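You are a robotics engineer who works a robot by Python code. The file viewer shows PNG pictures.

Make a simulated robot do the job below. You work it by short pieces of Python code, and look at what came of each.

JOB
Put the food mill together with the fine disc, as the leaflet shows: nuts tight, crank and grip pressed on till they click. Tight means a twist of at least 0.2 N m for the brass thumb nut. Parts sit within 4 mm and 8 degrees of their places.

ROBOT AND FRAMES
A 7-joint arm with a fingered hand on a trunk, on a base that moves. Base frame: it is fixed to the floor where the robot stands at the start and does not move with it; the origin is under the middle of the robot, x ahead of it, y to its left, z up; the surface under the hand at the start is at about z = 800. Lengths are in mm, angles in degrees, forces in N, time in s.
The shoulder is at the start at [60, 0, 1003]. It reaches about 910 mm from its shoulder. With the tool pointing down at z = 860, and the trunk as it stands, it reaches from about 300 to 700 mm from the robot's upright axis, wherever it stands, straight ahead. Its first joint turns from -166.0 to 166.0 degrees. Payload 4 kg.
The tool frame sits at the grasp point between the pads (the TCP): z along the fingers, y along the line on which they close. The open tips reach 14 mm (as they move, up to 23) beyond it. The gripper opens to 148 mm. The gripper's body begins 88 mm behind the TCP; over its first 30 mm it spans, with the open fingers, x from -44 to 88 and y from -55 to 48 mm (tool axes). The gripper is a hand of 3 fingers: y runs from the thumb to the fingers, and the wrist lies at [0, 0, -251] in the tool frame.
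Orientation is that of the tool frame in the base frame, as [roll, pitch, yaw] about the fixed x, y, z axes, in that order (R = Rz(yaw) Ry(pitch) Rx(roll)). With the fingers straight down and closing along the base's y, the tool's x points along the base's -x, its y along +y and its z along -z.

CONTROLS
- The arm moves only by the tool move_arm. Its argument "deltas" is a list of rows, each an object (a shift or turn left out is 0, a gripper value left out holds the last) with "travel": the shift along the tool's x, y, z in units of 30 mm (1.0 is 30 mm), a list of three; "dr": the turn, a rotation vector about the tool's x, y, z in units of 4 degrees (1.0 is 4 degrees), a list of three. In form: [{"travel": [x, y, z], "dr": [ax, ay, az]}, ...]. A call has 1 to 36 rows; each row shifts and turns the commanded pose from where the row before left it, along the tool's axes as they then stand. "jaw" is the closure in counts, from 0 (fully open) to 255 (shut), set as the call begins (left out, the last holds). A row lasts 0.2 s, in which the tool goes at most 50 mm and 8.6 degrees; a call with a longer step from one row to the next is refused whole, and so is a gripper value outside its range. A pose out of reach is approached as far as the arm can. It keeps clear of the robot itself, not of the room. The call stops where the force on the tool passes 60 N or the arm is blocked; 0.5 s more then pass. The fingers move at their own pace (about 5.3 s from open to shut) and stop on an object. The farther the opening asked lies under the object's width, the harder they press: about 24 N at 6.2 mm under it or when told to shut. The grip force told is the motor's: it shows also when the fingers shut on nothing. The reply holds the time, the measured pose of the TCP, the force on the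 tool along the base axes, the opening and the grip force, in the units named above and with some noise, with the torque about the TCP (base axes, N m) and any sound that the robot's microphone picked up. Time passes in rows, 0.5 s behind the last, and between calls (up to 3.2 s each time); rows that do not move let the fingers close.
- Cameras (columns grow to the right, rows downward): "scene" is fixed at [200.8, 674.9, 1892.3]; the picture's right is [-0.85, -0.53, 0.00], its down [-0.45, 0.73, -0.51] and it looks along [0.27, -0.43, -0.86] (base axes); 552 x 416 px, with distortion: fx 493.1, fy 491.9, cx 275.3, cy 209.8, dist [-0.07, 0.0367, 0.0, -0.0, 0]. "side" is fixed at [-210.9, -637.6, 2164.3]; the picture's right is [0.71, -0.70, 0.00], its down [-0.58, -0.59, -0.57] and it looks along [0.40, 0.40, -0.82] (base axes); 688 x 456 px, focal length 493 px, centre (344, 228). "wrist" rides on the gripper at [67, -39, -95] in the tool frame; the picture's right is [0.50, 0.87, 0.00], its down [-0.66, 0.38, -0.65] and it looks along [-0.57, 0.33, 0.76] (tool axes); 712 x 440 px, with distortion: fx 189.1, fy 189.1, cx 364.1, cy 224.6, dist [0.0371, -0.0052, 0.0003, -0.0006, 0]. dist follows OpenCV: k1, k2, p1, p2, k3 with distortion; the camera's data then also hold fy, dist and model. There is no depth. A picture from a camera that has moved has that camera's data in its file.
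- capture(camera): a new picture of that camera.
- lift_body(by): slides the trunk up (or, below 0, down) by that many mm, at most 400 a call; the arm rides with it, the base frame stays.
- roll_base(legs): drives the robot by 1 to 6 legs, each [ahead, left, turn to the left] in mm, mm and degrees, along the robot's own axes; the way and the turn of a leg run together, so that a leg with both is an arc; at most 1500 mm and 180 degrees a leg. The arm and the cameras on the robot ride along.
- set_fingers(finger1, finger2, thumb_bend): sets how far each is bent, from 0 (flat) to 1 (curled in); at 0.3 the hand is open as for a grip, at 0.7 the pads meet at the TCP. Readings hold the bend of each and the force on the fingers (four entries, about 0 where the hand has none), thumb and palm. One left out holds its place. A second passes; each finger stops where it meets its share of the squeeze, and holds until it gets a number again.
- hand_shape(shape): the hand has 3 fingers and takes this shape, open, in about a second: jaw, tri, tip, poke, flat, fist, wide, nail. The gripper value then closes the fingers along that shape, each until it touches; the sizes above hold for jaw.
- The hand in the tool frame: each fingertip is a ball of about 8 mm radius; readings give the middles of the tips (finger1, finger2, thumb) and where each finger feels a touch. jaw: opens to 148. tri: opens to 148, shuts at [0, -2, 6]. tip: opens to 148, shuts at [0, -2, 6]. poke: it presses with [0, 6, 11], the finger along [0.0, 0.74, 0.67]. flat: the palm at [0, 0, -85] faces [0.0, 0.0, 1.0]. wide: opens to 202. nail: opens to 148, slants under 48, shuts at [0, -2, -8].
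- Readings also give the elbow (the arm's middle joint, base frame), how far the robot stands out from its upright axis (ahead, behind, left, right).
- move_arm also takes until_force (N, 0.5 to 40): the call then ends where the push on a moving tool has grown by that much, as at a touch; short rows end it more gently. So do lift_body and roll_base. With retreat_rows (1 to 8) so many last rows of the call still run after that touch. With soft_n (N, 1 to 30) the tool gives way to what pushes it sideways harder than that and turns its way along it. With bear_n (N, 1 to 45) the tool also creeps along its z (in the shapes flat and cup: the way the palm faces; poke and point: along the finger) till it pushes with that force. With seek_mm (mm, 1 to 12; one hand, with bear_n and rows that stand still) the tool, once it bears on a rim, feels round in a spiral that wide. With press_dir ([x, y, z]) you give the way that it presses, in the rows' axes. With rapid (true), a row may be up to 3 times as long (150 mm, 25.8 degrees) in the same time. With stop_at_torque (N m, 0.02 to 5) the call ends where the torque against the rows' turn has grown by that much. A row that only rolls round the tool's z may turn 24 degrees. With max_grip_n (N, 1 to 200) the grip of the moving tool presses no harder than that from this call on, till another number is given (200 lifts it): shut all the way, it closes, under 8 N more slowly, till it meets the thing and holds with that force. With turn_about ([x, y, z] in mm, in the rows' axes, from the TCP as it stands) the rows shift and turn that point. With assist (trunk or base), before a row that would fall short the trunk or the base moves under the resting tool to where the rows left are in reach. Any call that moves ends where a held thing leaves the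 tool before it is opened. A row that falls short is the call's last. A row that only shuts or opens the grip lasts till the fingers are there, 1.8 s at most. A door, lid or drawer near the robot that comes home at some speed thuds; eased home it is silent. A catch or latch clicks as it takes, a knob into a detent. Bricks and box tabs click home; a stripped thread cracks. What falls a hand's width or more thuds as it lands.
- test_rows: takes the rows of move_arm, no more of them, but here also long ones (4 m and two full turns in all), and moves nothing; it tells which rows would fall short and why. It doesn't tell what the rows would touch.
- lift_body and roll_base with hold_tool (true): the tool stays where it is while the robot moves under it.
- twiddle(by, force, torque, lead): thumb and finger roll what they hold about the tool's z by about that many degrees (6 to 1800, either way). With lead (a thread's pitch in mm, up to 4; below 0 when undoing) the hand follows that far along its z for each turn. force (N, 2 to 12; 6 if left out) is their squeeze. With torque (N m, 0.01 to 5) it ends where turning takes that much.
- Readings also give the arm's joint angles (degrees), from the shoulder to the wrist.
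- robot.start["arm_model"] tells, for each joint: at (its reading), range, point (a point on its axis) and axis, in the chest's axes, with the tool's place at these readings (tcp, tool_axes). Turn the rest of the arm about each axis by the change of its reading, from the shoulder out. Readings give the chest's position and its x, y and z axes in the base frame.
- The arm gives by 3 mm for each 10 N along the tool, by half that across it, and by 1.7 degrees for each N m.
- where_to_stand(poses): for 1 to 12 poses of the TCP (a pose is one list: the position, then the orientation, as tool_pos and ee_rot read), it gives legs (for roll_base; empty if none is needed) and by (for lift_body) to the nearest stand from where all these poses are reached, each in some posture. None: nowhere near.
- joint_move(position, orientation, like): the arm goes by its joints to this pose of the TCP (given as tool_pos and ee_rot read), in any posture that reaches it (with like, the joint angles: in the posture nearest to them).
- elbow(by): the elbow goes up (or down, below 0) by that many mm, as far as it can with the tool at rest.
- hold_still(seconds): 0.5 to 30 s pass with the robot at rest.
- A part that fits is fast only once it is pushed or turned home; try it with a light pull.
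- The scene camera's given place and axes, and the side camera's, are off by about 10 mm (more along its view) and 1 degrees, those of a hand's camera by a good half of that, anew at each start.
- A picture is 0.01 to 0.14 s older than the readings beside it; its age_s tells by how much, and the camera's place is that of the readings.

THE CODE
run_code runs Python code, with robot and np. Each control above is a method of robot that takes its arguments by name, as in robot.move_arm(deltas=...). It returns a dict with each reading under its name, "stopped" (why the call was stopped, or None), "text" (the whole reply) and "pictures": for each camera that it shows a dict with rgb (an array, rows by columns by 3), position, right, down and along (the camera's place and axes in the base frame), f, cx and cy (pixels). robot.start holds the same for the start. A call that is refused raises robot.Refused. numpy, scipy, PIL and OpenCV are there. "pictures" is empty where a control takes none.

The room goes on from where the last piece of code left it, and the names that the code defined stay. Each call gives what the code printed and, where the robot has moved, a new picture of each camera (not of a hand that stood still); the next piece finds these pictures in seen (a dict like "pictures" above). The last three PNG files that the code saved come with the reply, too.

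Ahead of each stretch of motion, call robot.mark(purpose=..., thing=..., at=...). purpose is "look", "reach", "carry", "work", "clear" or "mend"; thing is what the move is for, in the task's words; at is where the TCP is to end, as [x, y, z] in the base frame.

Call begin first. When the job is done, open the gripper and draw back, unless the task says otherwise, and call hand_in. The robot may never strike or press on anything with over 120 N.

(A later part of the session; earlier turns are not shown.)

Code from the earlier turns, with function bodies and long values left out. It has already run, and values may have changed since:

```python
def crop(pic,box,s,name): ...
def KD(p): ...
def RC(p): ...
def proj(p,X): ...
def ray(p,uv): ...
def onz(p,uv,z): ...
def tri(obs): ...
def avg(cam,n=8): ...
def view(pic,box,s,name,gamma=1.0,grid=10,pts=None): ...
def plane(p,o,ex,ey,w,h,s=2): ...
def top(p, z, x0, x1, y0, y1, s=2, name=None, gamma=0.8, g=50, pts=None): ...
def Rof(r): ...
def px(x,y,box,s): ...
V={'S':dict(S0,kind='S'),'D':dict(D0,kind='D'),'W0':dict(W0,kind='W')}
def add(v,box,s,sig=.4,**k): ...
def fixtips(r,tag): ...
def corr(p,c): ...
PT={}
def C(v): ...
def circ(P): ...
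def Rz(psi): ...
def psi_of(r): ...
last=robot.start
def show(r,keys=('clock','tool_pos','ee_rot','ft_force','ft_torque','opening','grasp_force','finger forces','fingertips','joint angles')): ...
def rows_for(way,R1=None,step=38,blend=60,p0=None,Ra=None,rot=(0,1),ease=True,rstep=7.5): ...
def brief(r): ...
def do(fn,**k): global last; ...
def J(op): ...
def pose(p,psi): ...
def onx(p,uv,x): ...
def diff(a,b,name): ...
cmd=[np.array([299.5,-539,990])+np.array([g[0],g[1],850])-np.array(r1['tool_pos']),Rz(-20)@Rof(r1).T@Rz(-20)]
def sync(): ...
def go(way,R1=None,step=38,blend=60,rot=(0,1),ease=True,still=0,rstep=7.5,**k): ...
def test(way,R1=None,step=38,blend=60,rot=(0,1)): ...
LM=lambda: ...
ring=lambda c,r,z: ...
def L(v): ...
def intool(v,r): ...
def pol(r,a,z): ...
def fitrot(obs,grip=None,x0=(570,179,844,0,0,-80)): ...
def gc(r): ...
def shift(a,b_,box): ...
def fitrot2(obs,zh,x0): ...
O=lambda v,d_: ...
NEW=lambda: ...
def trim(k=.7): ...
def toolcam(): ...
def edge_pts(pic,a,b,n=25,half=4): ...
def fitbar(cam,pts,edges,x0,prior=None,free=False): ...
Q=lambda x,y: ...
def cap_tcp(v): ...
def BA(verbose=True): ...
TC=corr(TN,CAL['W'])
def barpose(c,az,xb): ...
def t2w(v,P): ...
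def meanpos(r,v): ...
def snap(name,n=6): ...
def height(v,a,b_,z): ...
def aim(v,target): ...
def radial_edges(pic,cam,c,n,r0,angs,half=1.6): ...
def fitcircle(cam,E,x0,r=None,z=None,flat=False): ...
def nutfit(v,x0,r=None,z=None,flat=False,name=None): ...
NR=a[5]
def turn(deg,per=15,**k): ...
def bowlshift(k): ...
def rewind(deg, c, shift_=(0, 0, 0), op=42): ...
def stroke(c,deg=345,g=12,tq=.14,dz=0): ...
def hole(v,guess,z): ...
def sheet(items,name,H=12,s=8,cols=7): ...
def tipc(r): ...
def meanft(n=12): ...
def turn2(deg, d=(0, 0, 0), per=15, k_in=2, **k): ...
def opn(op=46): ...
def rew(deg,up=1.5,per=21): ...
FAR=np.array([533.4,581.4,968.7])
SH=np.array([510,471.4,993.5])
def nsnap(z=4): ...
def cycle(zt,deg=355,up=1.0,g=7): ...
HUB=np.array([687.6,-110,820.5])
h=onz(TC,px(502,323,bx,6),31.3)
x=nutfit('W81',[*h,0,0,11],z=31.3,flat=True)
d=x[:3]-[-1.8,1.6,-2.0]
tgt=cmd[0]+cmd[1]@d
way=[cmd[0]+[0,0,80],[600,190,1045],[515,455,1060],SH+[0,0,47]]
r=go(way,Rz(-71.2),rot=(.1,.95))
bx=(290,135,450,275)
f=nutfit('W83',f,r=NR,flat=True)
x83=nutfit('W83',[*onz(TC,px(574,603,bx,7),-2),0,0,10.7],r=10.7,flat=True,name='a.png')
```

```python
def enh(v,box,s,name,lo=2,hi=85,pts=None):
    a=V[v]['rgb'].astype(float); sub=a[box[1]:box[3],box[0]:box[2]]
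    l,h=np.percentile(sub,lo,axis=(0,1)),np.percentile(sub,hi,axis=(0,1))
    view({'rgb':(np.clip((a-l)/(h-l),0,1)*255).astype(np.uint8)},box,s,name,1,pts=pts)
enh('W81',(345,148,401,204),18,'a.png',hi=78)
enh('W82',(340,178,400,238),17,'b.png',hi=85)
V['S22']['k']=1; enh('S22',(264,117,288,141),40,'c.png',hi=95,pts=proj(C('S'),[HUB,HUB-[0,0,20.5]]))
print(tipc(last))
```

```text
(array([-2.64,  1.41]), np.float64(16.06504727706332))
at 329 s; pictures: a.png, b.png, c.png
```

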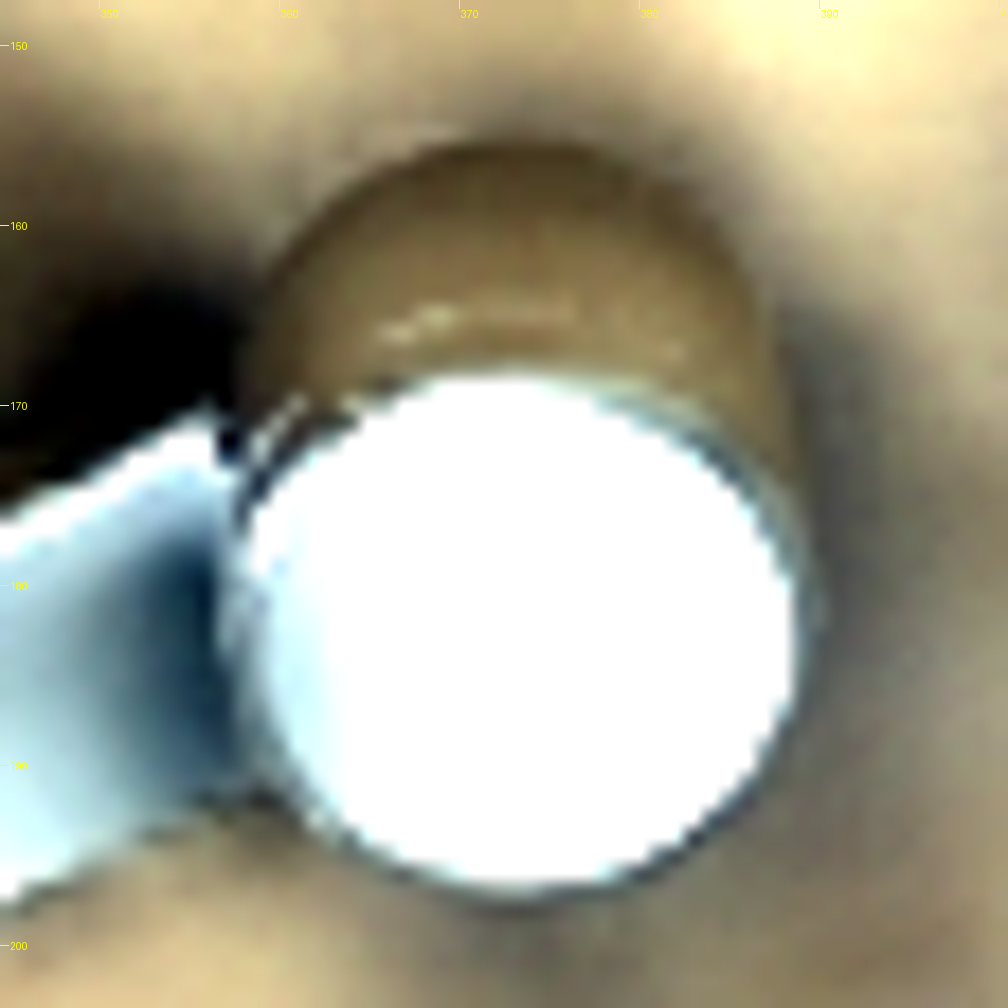

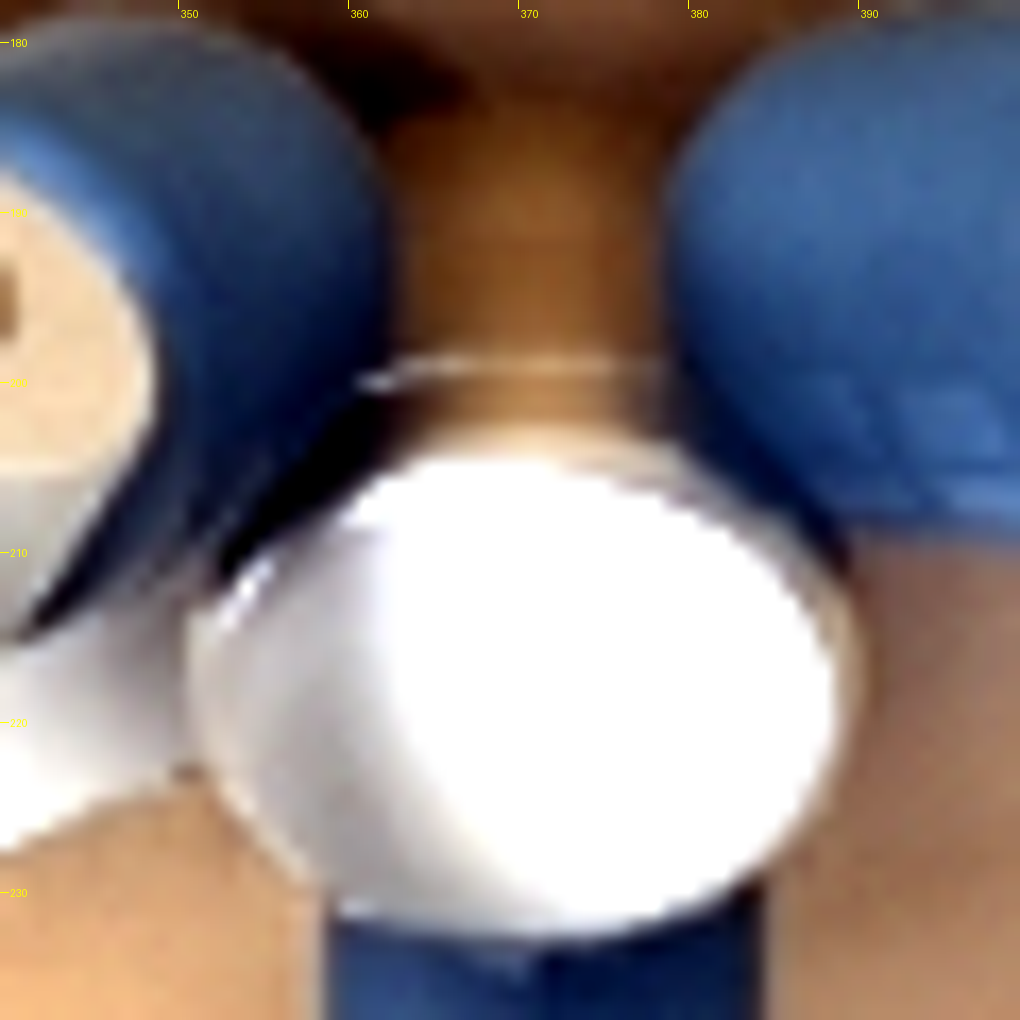

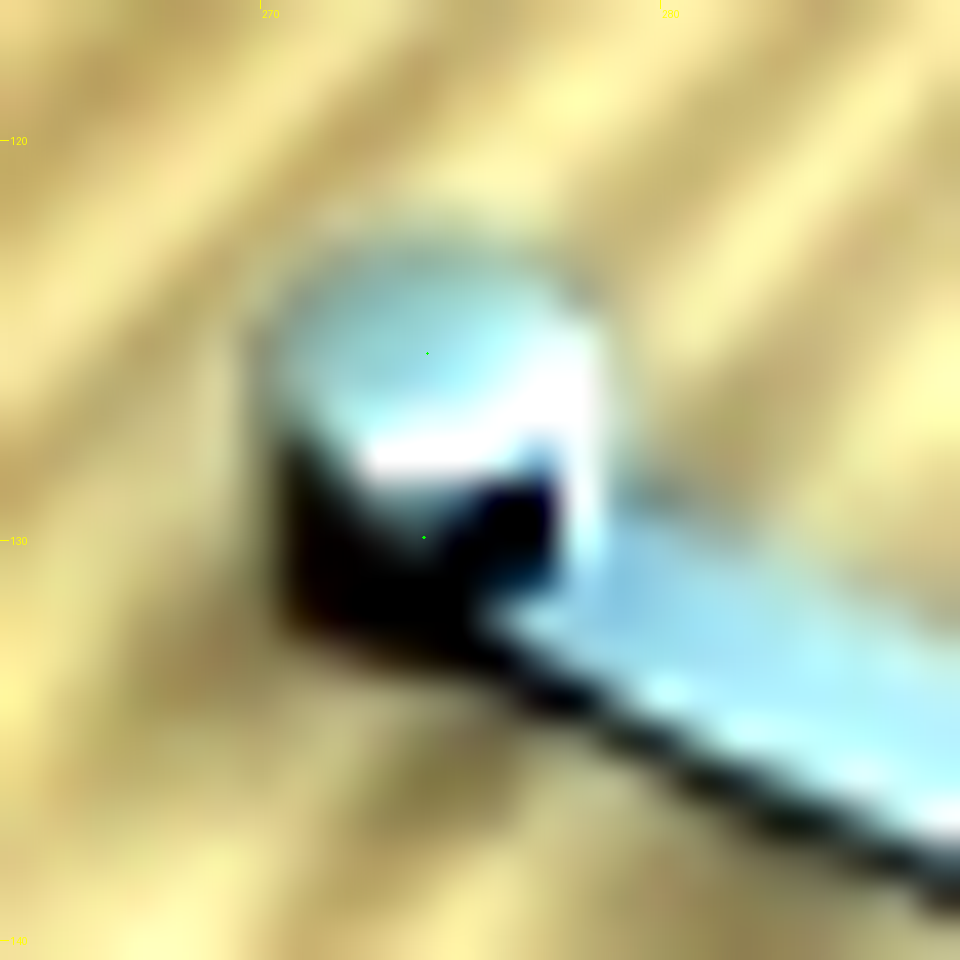

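```python
R=cmd[1]; tgt=cmd[0]+R@[5.3,-1.1,21]+[-1.6,-1.6,0]
r=go([tgt],step=9)
snap('W84')
f2=nutfit('W84',[*(f[:3]-[5.3,-1.1,21]),0,0,NR],r=NR,flat=True); f2=nutfit('W84',f2,r=NR,flat=True); print(f[:3]-f2[:3])
view(V['W84'],(290,135,450,275),7,'a.png',.7,pts=proj(TC,[[-4.7,3.5,61],[-5.5,3.7,-2.6]]))
view(V['W84'],(490,40,600,140),9,'b.png',.7,pts=proj(TC,f2[:3]))
view(V['W83'],(470,30,580,130),9,'c.png',.7,pts=proj(TC,f[:3]))
```

```text
t 330.5 pos [504.0, 471.7, 1019.1] rot [180.0, -0.3, 109.0] F [0.1, 0.0, -0.1] T [0.03, -0.02, 0.0] open 17.8 g 19.8 ff [15.5, 20.3, 0.1, 0.0, 16.8, 0.0] stop None
    fingertips: [[12.1, 7.8, 4.6], [-16.1, 10.0, 5.8], [-0.4, -14.5, 5.3]] | touch: [[7.6, 6.3, 4.8], [-12.5, 7.4, 5.8], [-0.8, -8.8, 4.5]] | joint angles: [-47.5, 55.6, -9.7, 45.4, 8.3, 79.4, 22.3] | joints allow a turn about the tool's z of: [160.0, -210.0]
    W84 tcp [ 503.82  471.23 1019.55] cmd [ 505.65  474.46 1019.5 ]
W84 [94.33 61.95 48.42 -0.07 -0.27 13.42] [0.22 0.57 0.8  0.21 0.37 0.05] 45.7
W84 [94.28 61.88 48.3  -0.08 -0.27 13.42] [0.22 0.57 0.8  0.22 0.37 0.05] 47.0
[ 2.81 -2.13 20.95]
at 331 s; pictures: scene, wrist, side, a.png, b.png, c.png
```

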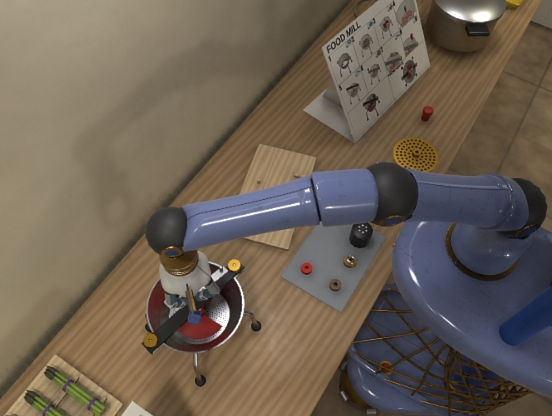

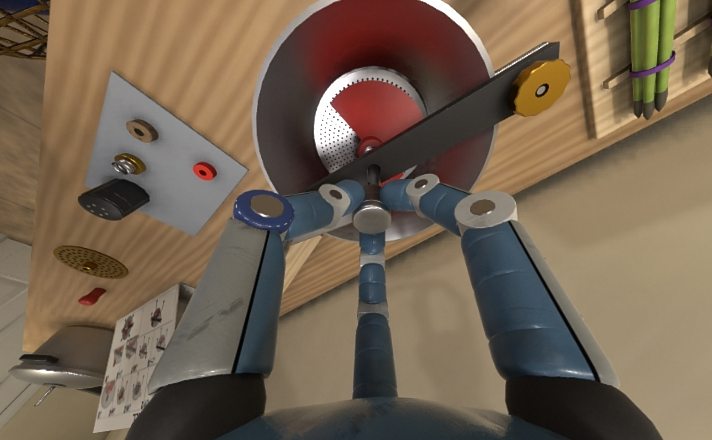

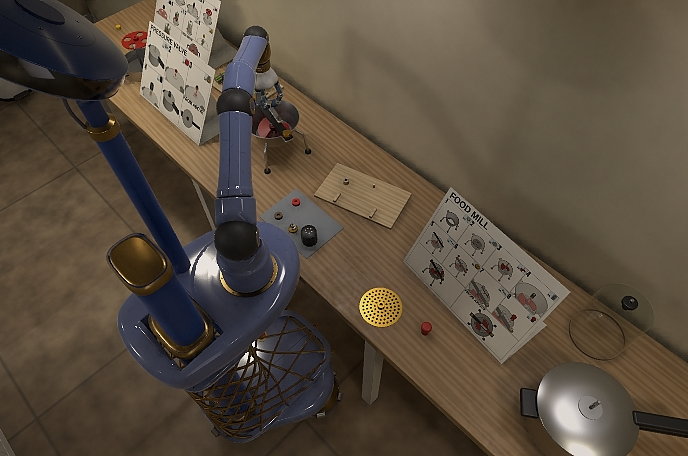

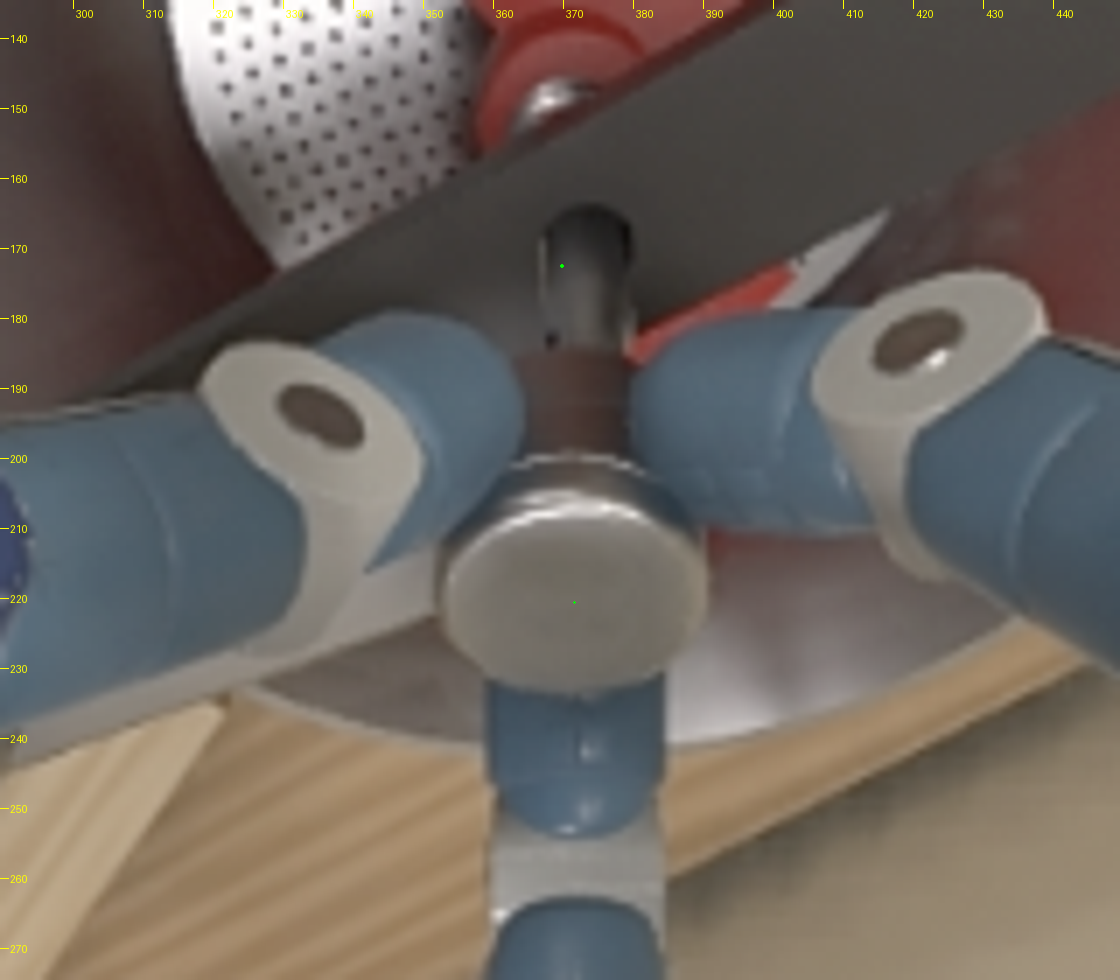

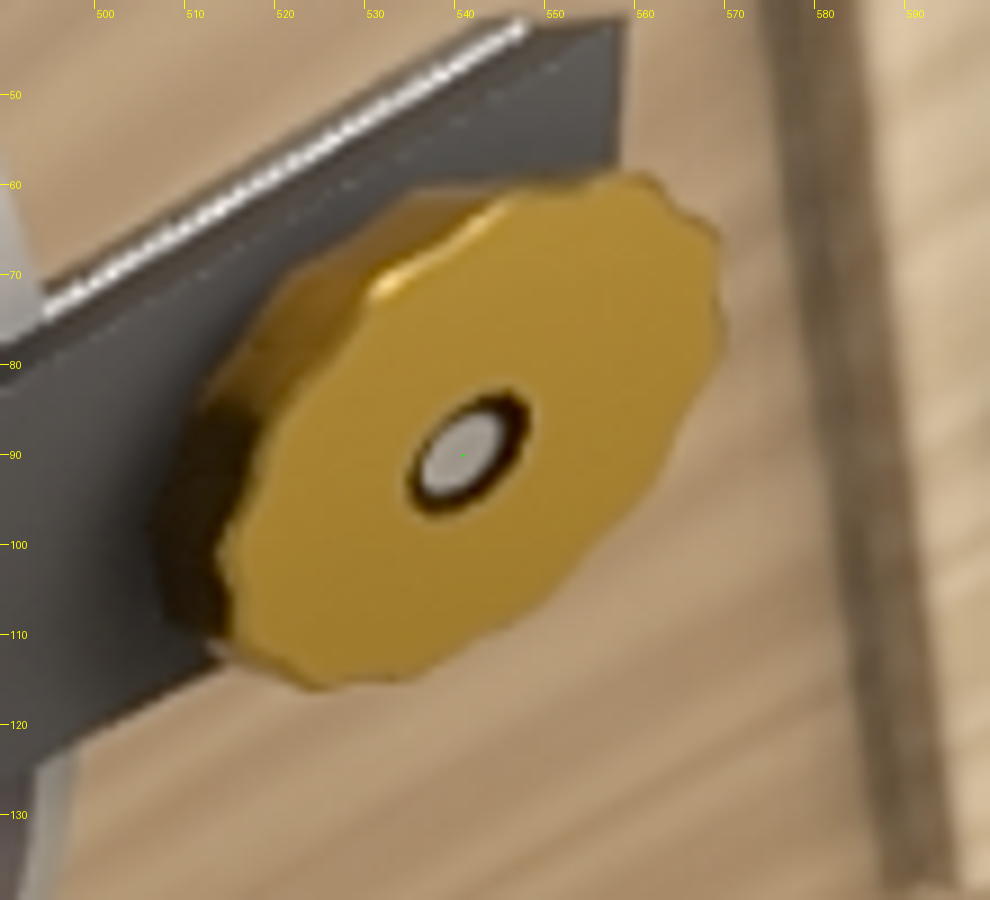

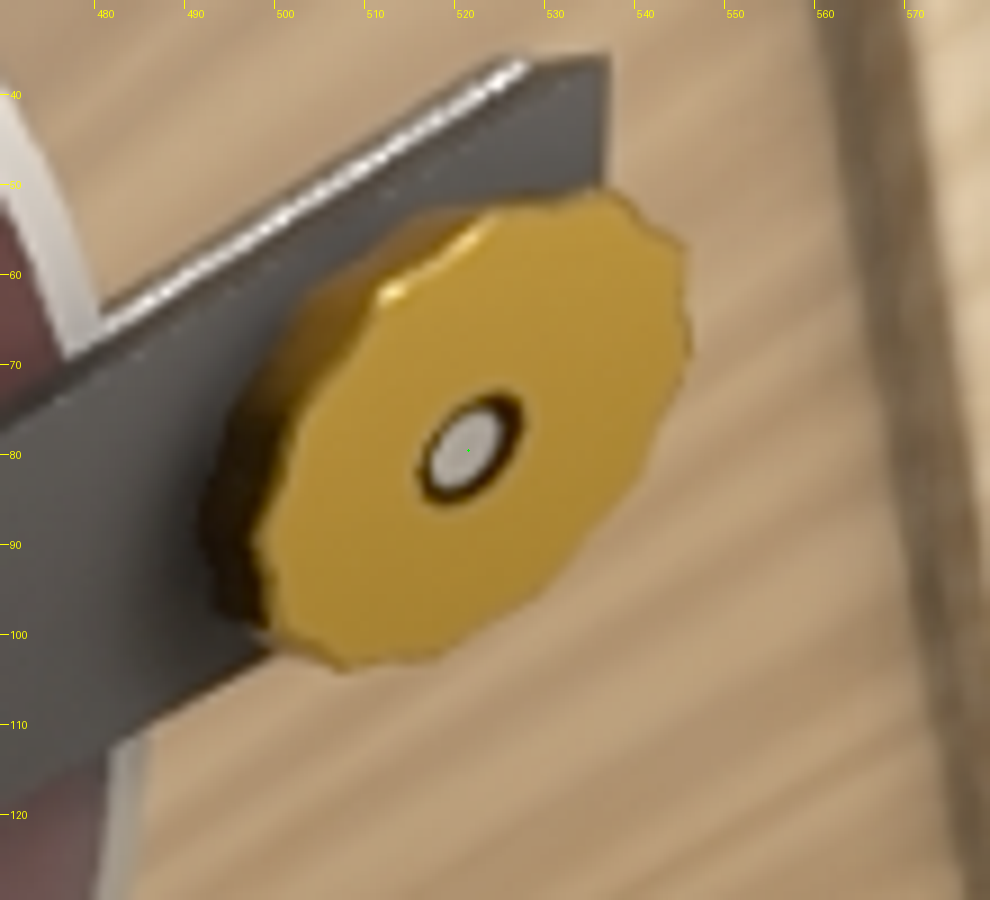

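```python
p0=cmd[0].copy(); R=cmd[1]
r=go([p0+R@[2.6,1.2,1.5],p0+R@[2.6,1.2,23]],step=3,blend=1,until_force=4)
snap('W85')
dz=V['W84']['tcp'][2]-V['W85']['tcp'][2]; print(dz)
f3=nutfit('W85',[*(f2[:3]-[2.6,1.2,dz]),0,0,NR],r=NR,flat=True); f3=nutfit('W85',f3,r=NR,flat=True); print(f2[:3]-f3[:3])
view(V['W85'],(290,135,450,275),7,'a.png',.7,pts=proj(TC,[[-4.7,3.5,61-dz],[-5.5,3.7,-2.6]]))
```

```text
t 332.4 pos [502.8, 474.3, 1012.2] rot [180.0, -0.2, 109.0] F [-0.8, -0.3, 1.8] T [0.0, -0.04, -0.01] open 17.9 g 20.7 ff [17.0, 22.4, 0.0, 0.1, 17.5, 0.0] stop stopped in row 7: the force on the tool changed by as much as was asked; the commanded pose now lies on the row's line, as far along as the tool got
    fingertips: [[12.1, 7.8, 4.6], [-15.3, 11.5, 6.5], [-0.4, -14.5, 5.3]] | touch: [[8.0, 6.2, 5.0], [-12.1, 8.0, 4.3], [-0.6, -9.2, 4.7]] | joint angles: [-47.8, 56.3, -9.6, 45.5, 8.3, 78.5, 22.5] | joints allow a turn about the tool's z of: [160.0, -210.0] | stopped in row 7: the force on the tool changed by as much as was asked; the commanded pose now lies on the row's line, as far along as the tool got
    W85 tcp [ 502.54  473.95 1011.84] cmd [ 502.8  474.3 1012.2]
7.718046290290886
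W85 [91.37 61.72 40.54 -0.01 -0.32 13.42] [0.21 0.56 0.75 0.19 0.41 0.05] 43.8
W85 [91.36 61.68 40.52 -0.02 -0.29 13.42] [0.2  0.56 0.74 0.19 0.39 0.05] 43.6
[2.93 0.19 7.79]
at 332 s; pictures: scene, wrist, side, a.png
```

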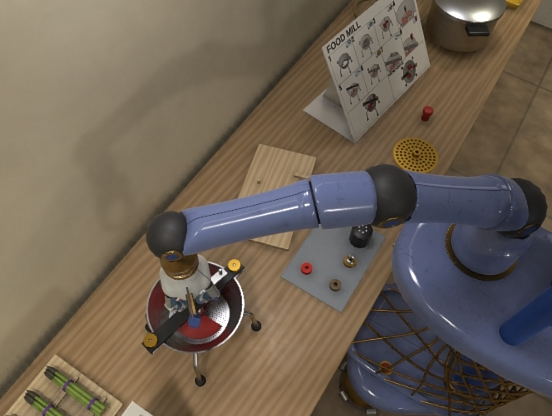

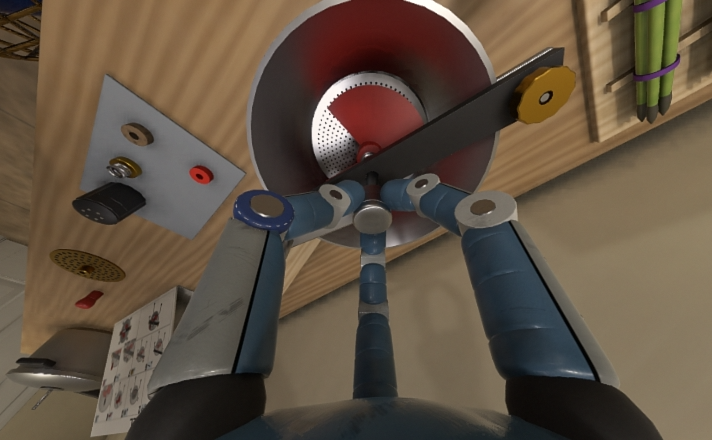

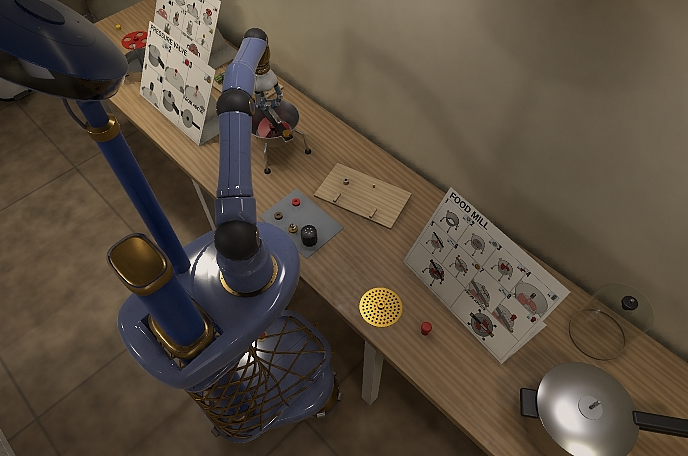

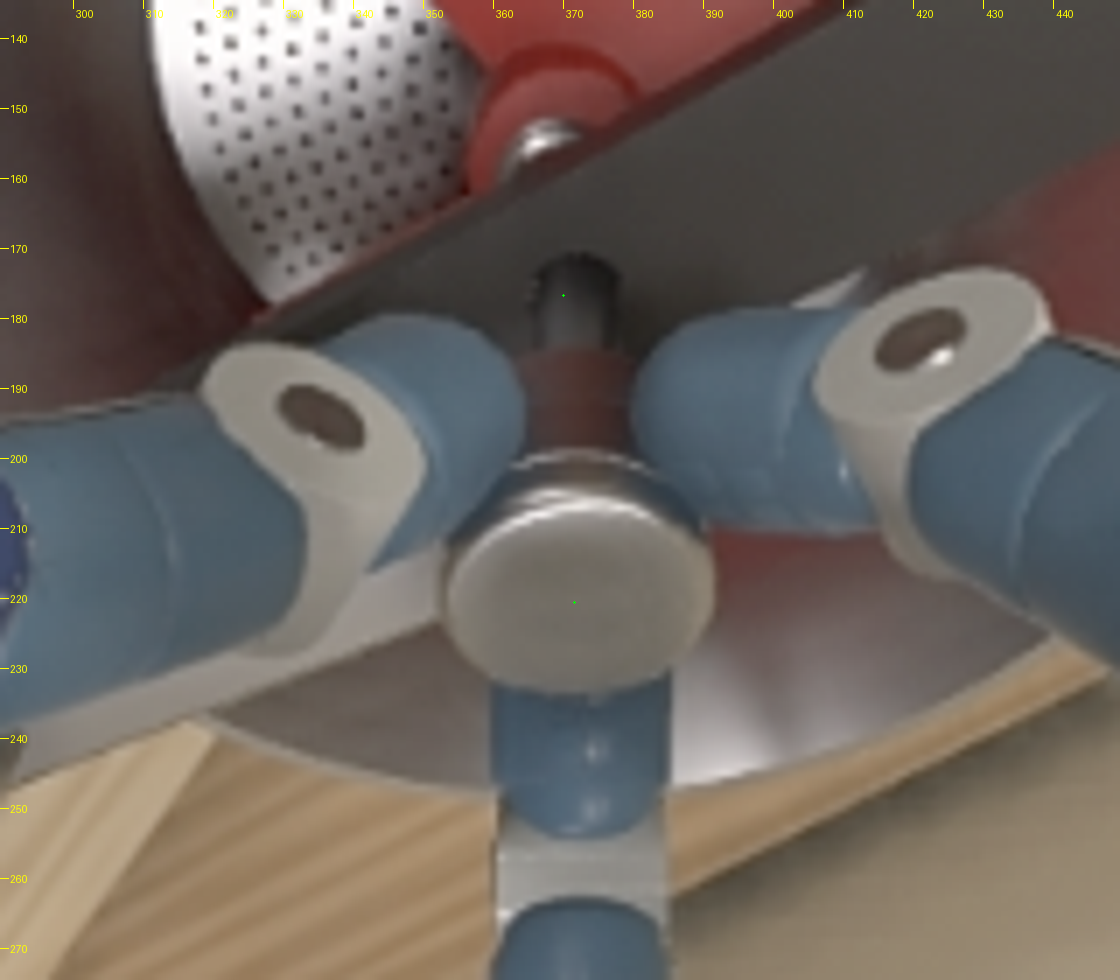

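```python
robot.mark(purpose='work',thing='crank',at=[503.5,475,998])
r=do(robot.move_arm,deltas=[{}]*8,bear_n=20,seek_mm=3); sync()
snap('W86')
view(V['W86'],(290,135,450,275),7,'a.png',.7,pts=proj(TC,[[-5.5,3.7,-2.6]]))
```

```text
t 339.4 pos [506.6, 473.0, 996.0] rot [179.4, 0.2, 109.0] F [-0.1, 0.3, 4.0] T [-0.04, 0.01, 0.01] open 19.1 g 20.4 ff [15.6, 19.9, 0.0, 0.0, 19.4, 0.1] stop stopped in row 8: it sank and bears again, or is held from two sides; the commanded pose is now the measured one
    mean force: [0.03, 0.04, 4.14] | fingertips: [[12.2, 7.0, 4.0], [-15.6, 10.8, 4.2], [-0.4, -14.5, 5.3]] | touch: [[7.1, 5.7, 4.7], [-11.9, 7.8, 5.0], [-1.5, -9.1, 4.8]] | joint angles: [-47.8, 57.1, -9.4, 46.8, 7.7, 76.2, 22.5] | joints allow a turn about the tool's z of: [160.0, -210.0] | the tool went since the first touch: [3.2, -0.6, -15.9] | heard: snap | stopped in row 8: it sank and bears again, or is held from two sides; the commanded pose is now the measured one
    W86 tcp [506.05 472.6  995.53] cmd [506.6 473.  996. ]
at 339 s; pictures: scene, wrist, side, a.png
```

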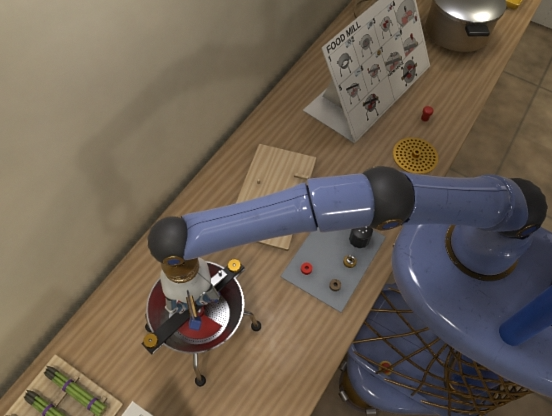

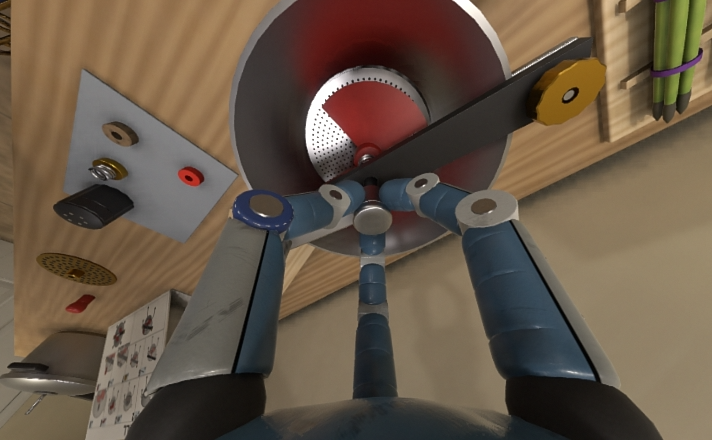

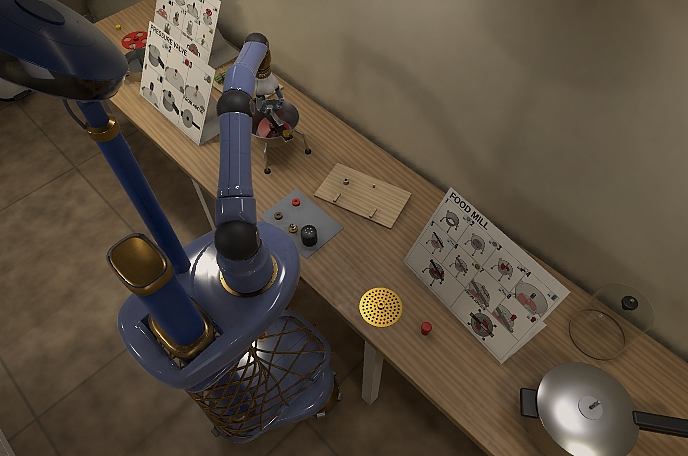

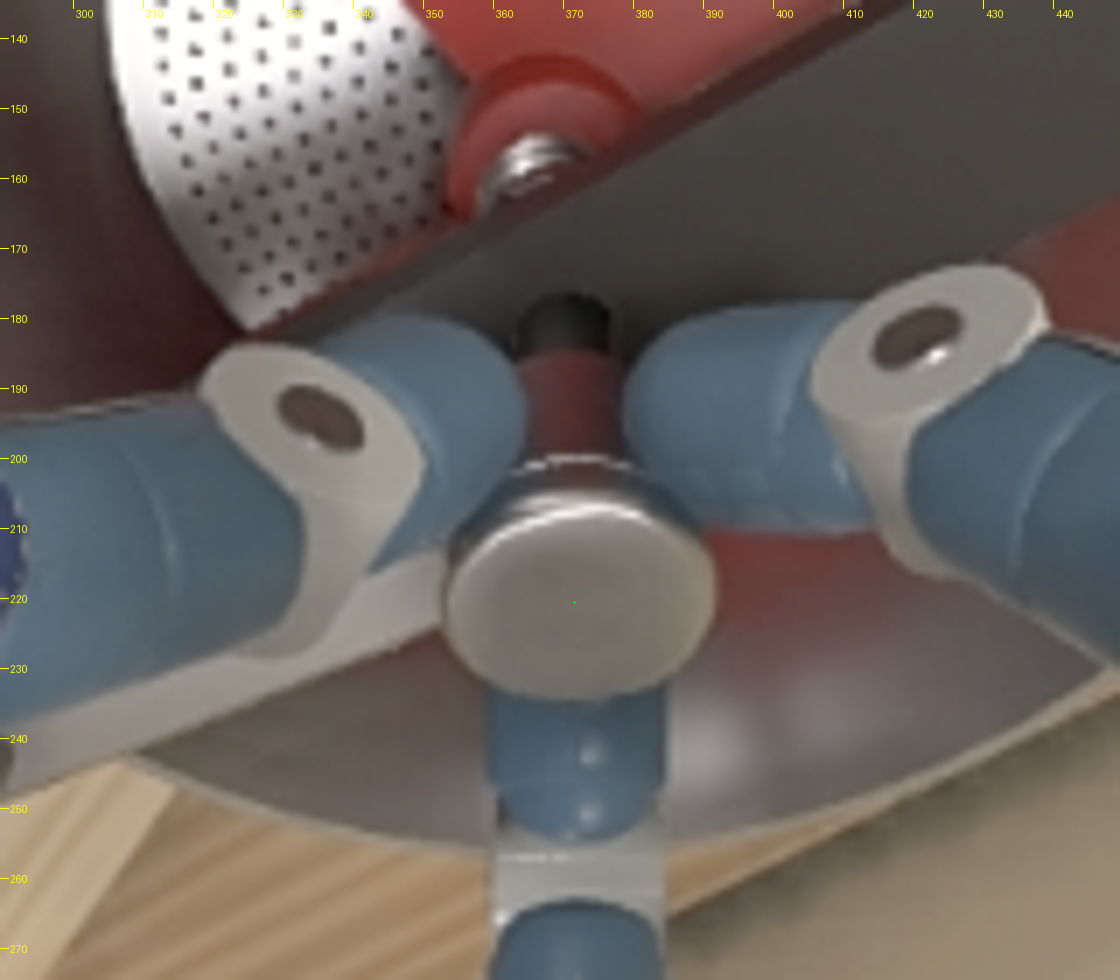

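```python
robot.mark(purpose='work',thing='crank',at=(cmd[0]+[0,0,3.5]).round(1).tolist())
r=do(robot.move_arm,deltas=[{'travel':[0,0,-.7/30]}]*5+[{}]*2,until_force=8); sync()
snap('W87')
view(V['W87'],(290,135,450,275),7,'a.png',.7,pts=proj(TC,[[-5.5,3.7,-2.6]]))
V['S26']=dict(avg('scene'),kind='S'); V['D18']=dict(avg('side'),kind='D')
G=PT['grip']
view(V['S26'],(412,98,442,128),30,'b.png',.8,pts=proj(C('S'),[G,G*[1,1,0]+[0,0,800]]))
view(V['D18'],(412,313,442,343),30,'c.png',.8,pts=proj(C('D'),[G,G*[1,1,0]+[0,0,800]]))
```

```text
t 340.9 pos [506.7, 474.0, 998.2] rot [179.6, 0.2, 109.1] F [0.3, 0.3, -2.9] T [0.0, 0.02, 0.04] open 19.0 g 19.9 ff [15.4, 19.1, 0.0, 0.1, 18.1, 0.0] stop None
    mean force: [-0.29, 0.32, -1.7] | fingertips: [[12.0, 6.2, 4.8], [-15.6, 10.8, 4.2], [-0.4, -14.5, 5.3]] | touch: [[7.2, 5.7, 4.4], [-11.7, 7.1, 5.6], [-1.5, -8.7, 5.5]] | joint angles: [-47.8, 57.1, -9.4, 46.5, 7.8, 76.5, 22.6] | joints allow a turn about the tool's z of: [160.0, -210.0]
    W87 tcp [506.28 473.72 997.36] cmd [506.7 474.  998.2]
at 341 s; pictures: scene, wrist, side, a.png, b.png, c.png
```

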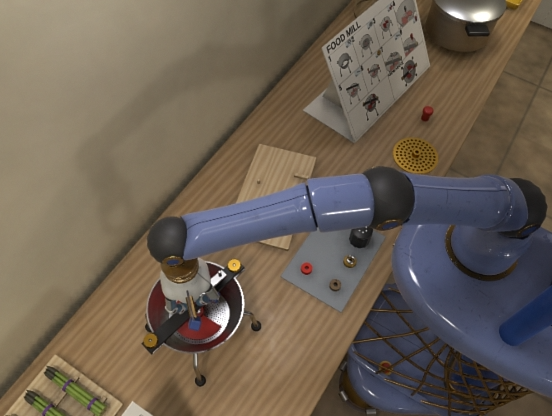

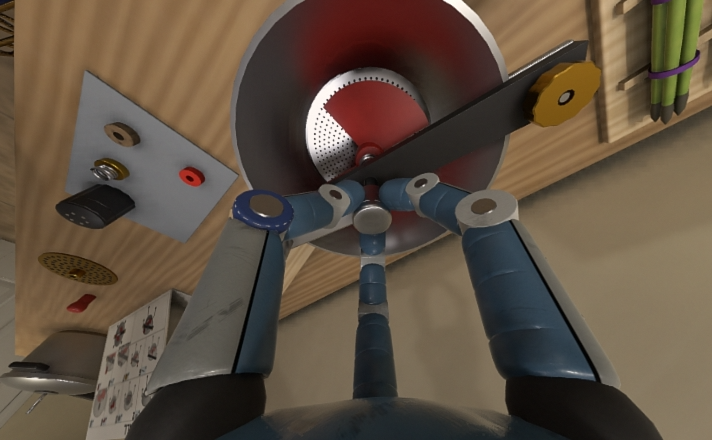

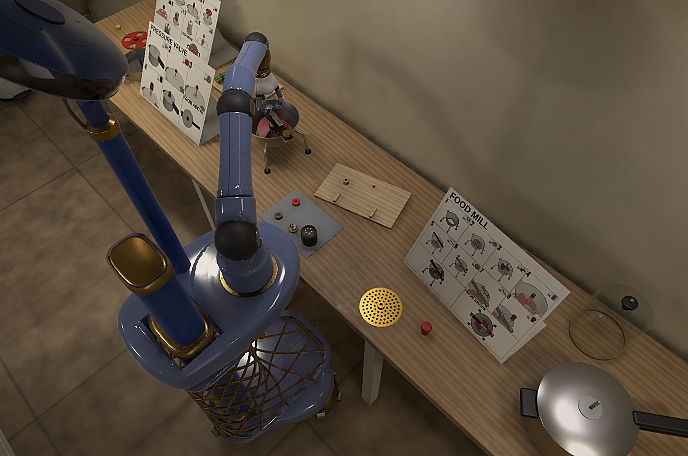

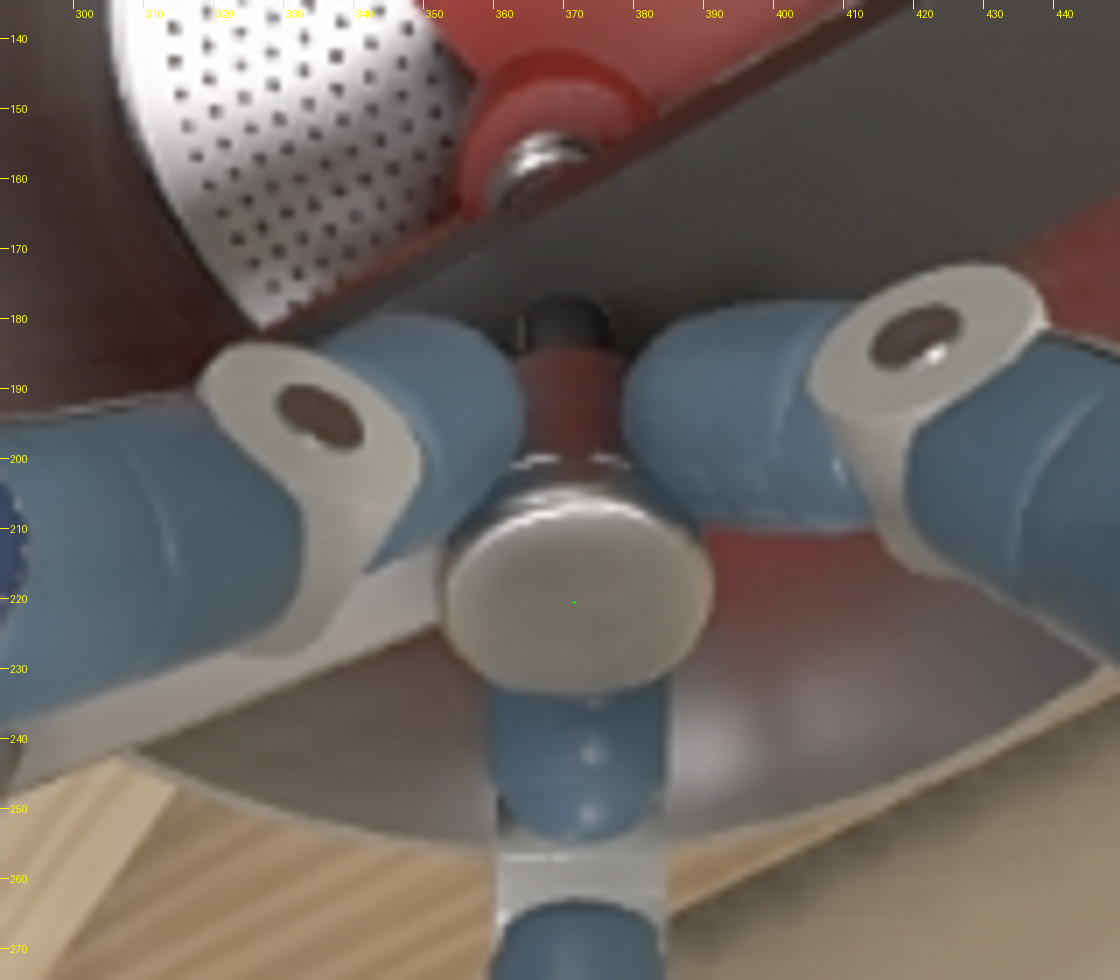

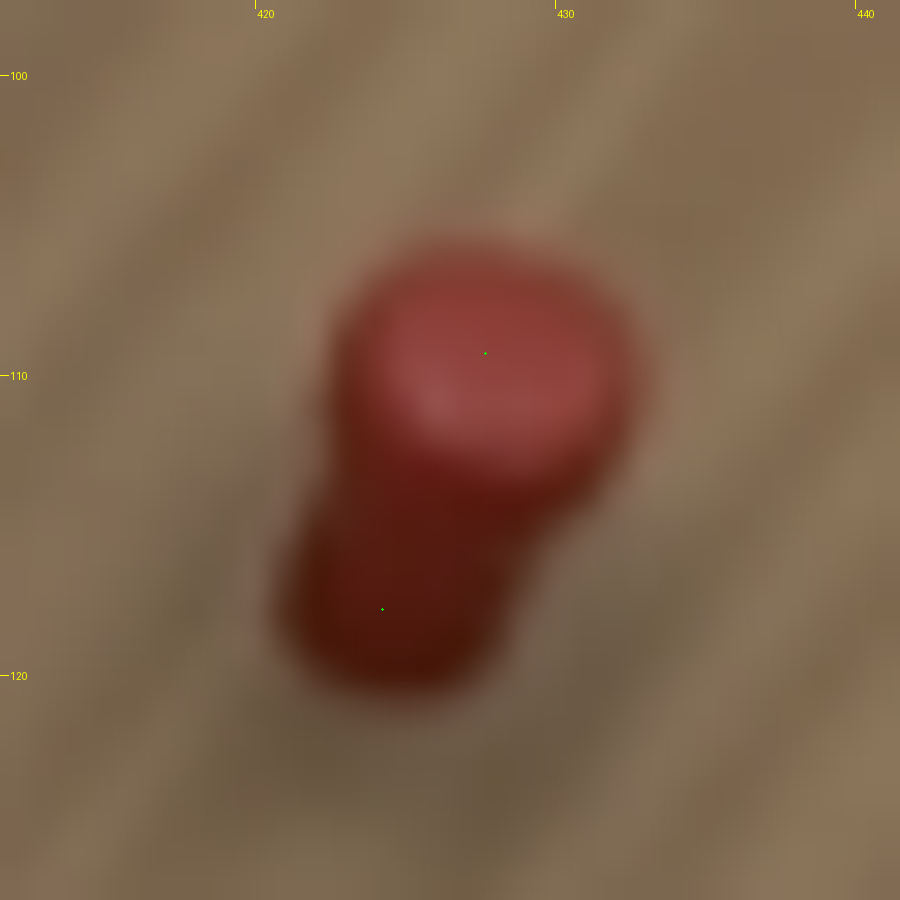

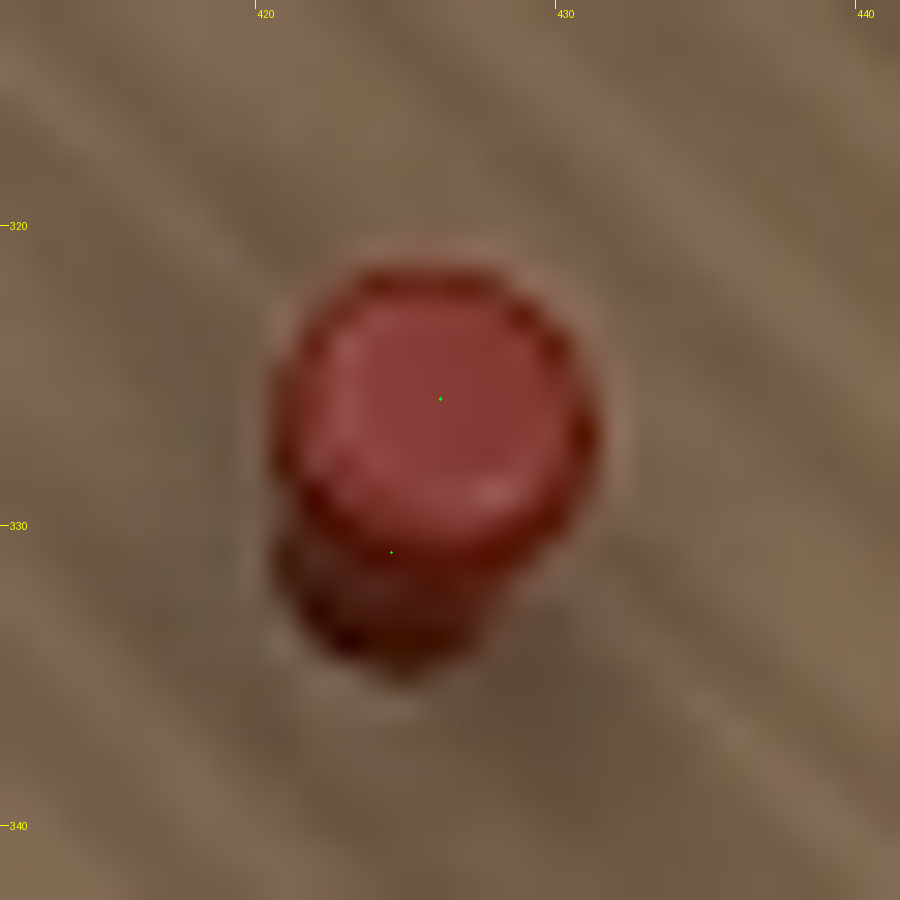

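```python
r=do(robot.move_arm,deltas=[{'travel':[0,0,-.7/30]}]*4+[{}]*3,until_force=4); sync()
snap('W88')
view(V['W88'],(290,55,450,245),5.5,'a.png',.7)
view(V['W86'],(290,55,450,245),5.5,'b.png',.7)
```

```text
t 342.5 pos [506.9, 474.3, 998.5] rot [179.6, 0.2, 109.1] F [-1.0, -0.5, -2.7] T [-0.01, -0.02, 0.02] open 19.0 g 19.9 ff [15.1, 19.7, 0.0, 0.0, 18.3, 0.0] stop stopped in row 5: the force on the tool changed by as much as was asked; the commanded pose now lies on the row's line, as far along as the tool got
    fingertips: [[11.6, 7.7, 4.2], [-15.9, 11.3, 6.5], [-0.4, -14.5, 5.3]] | touch: [[7.2, 6.3, 4.7], [-13.4, 8.2, 4.7], [-0.8, -9.2, 5.0]] | joint angles: [-47.8, 57.2, -9.4, 46.3, 7.7, 76.6, 22.6] | joints allow a turn about the tool's z of: [160.0, -210.0] | stopped in row 5: the force on the tool changed by as much as was asked; the commanded pose now lies on the row's line, as far along as the tool got
    W88 tcp [506.48 474.02 997.62] cmd [506.9 474.3 998.5]
at 343 s; pictures: scene, wrist, side, a.png, b.png
```

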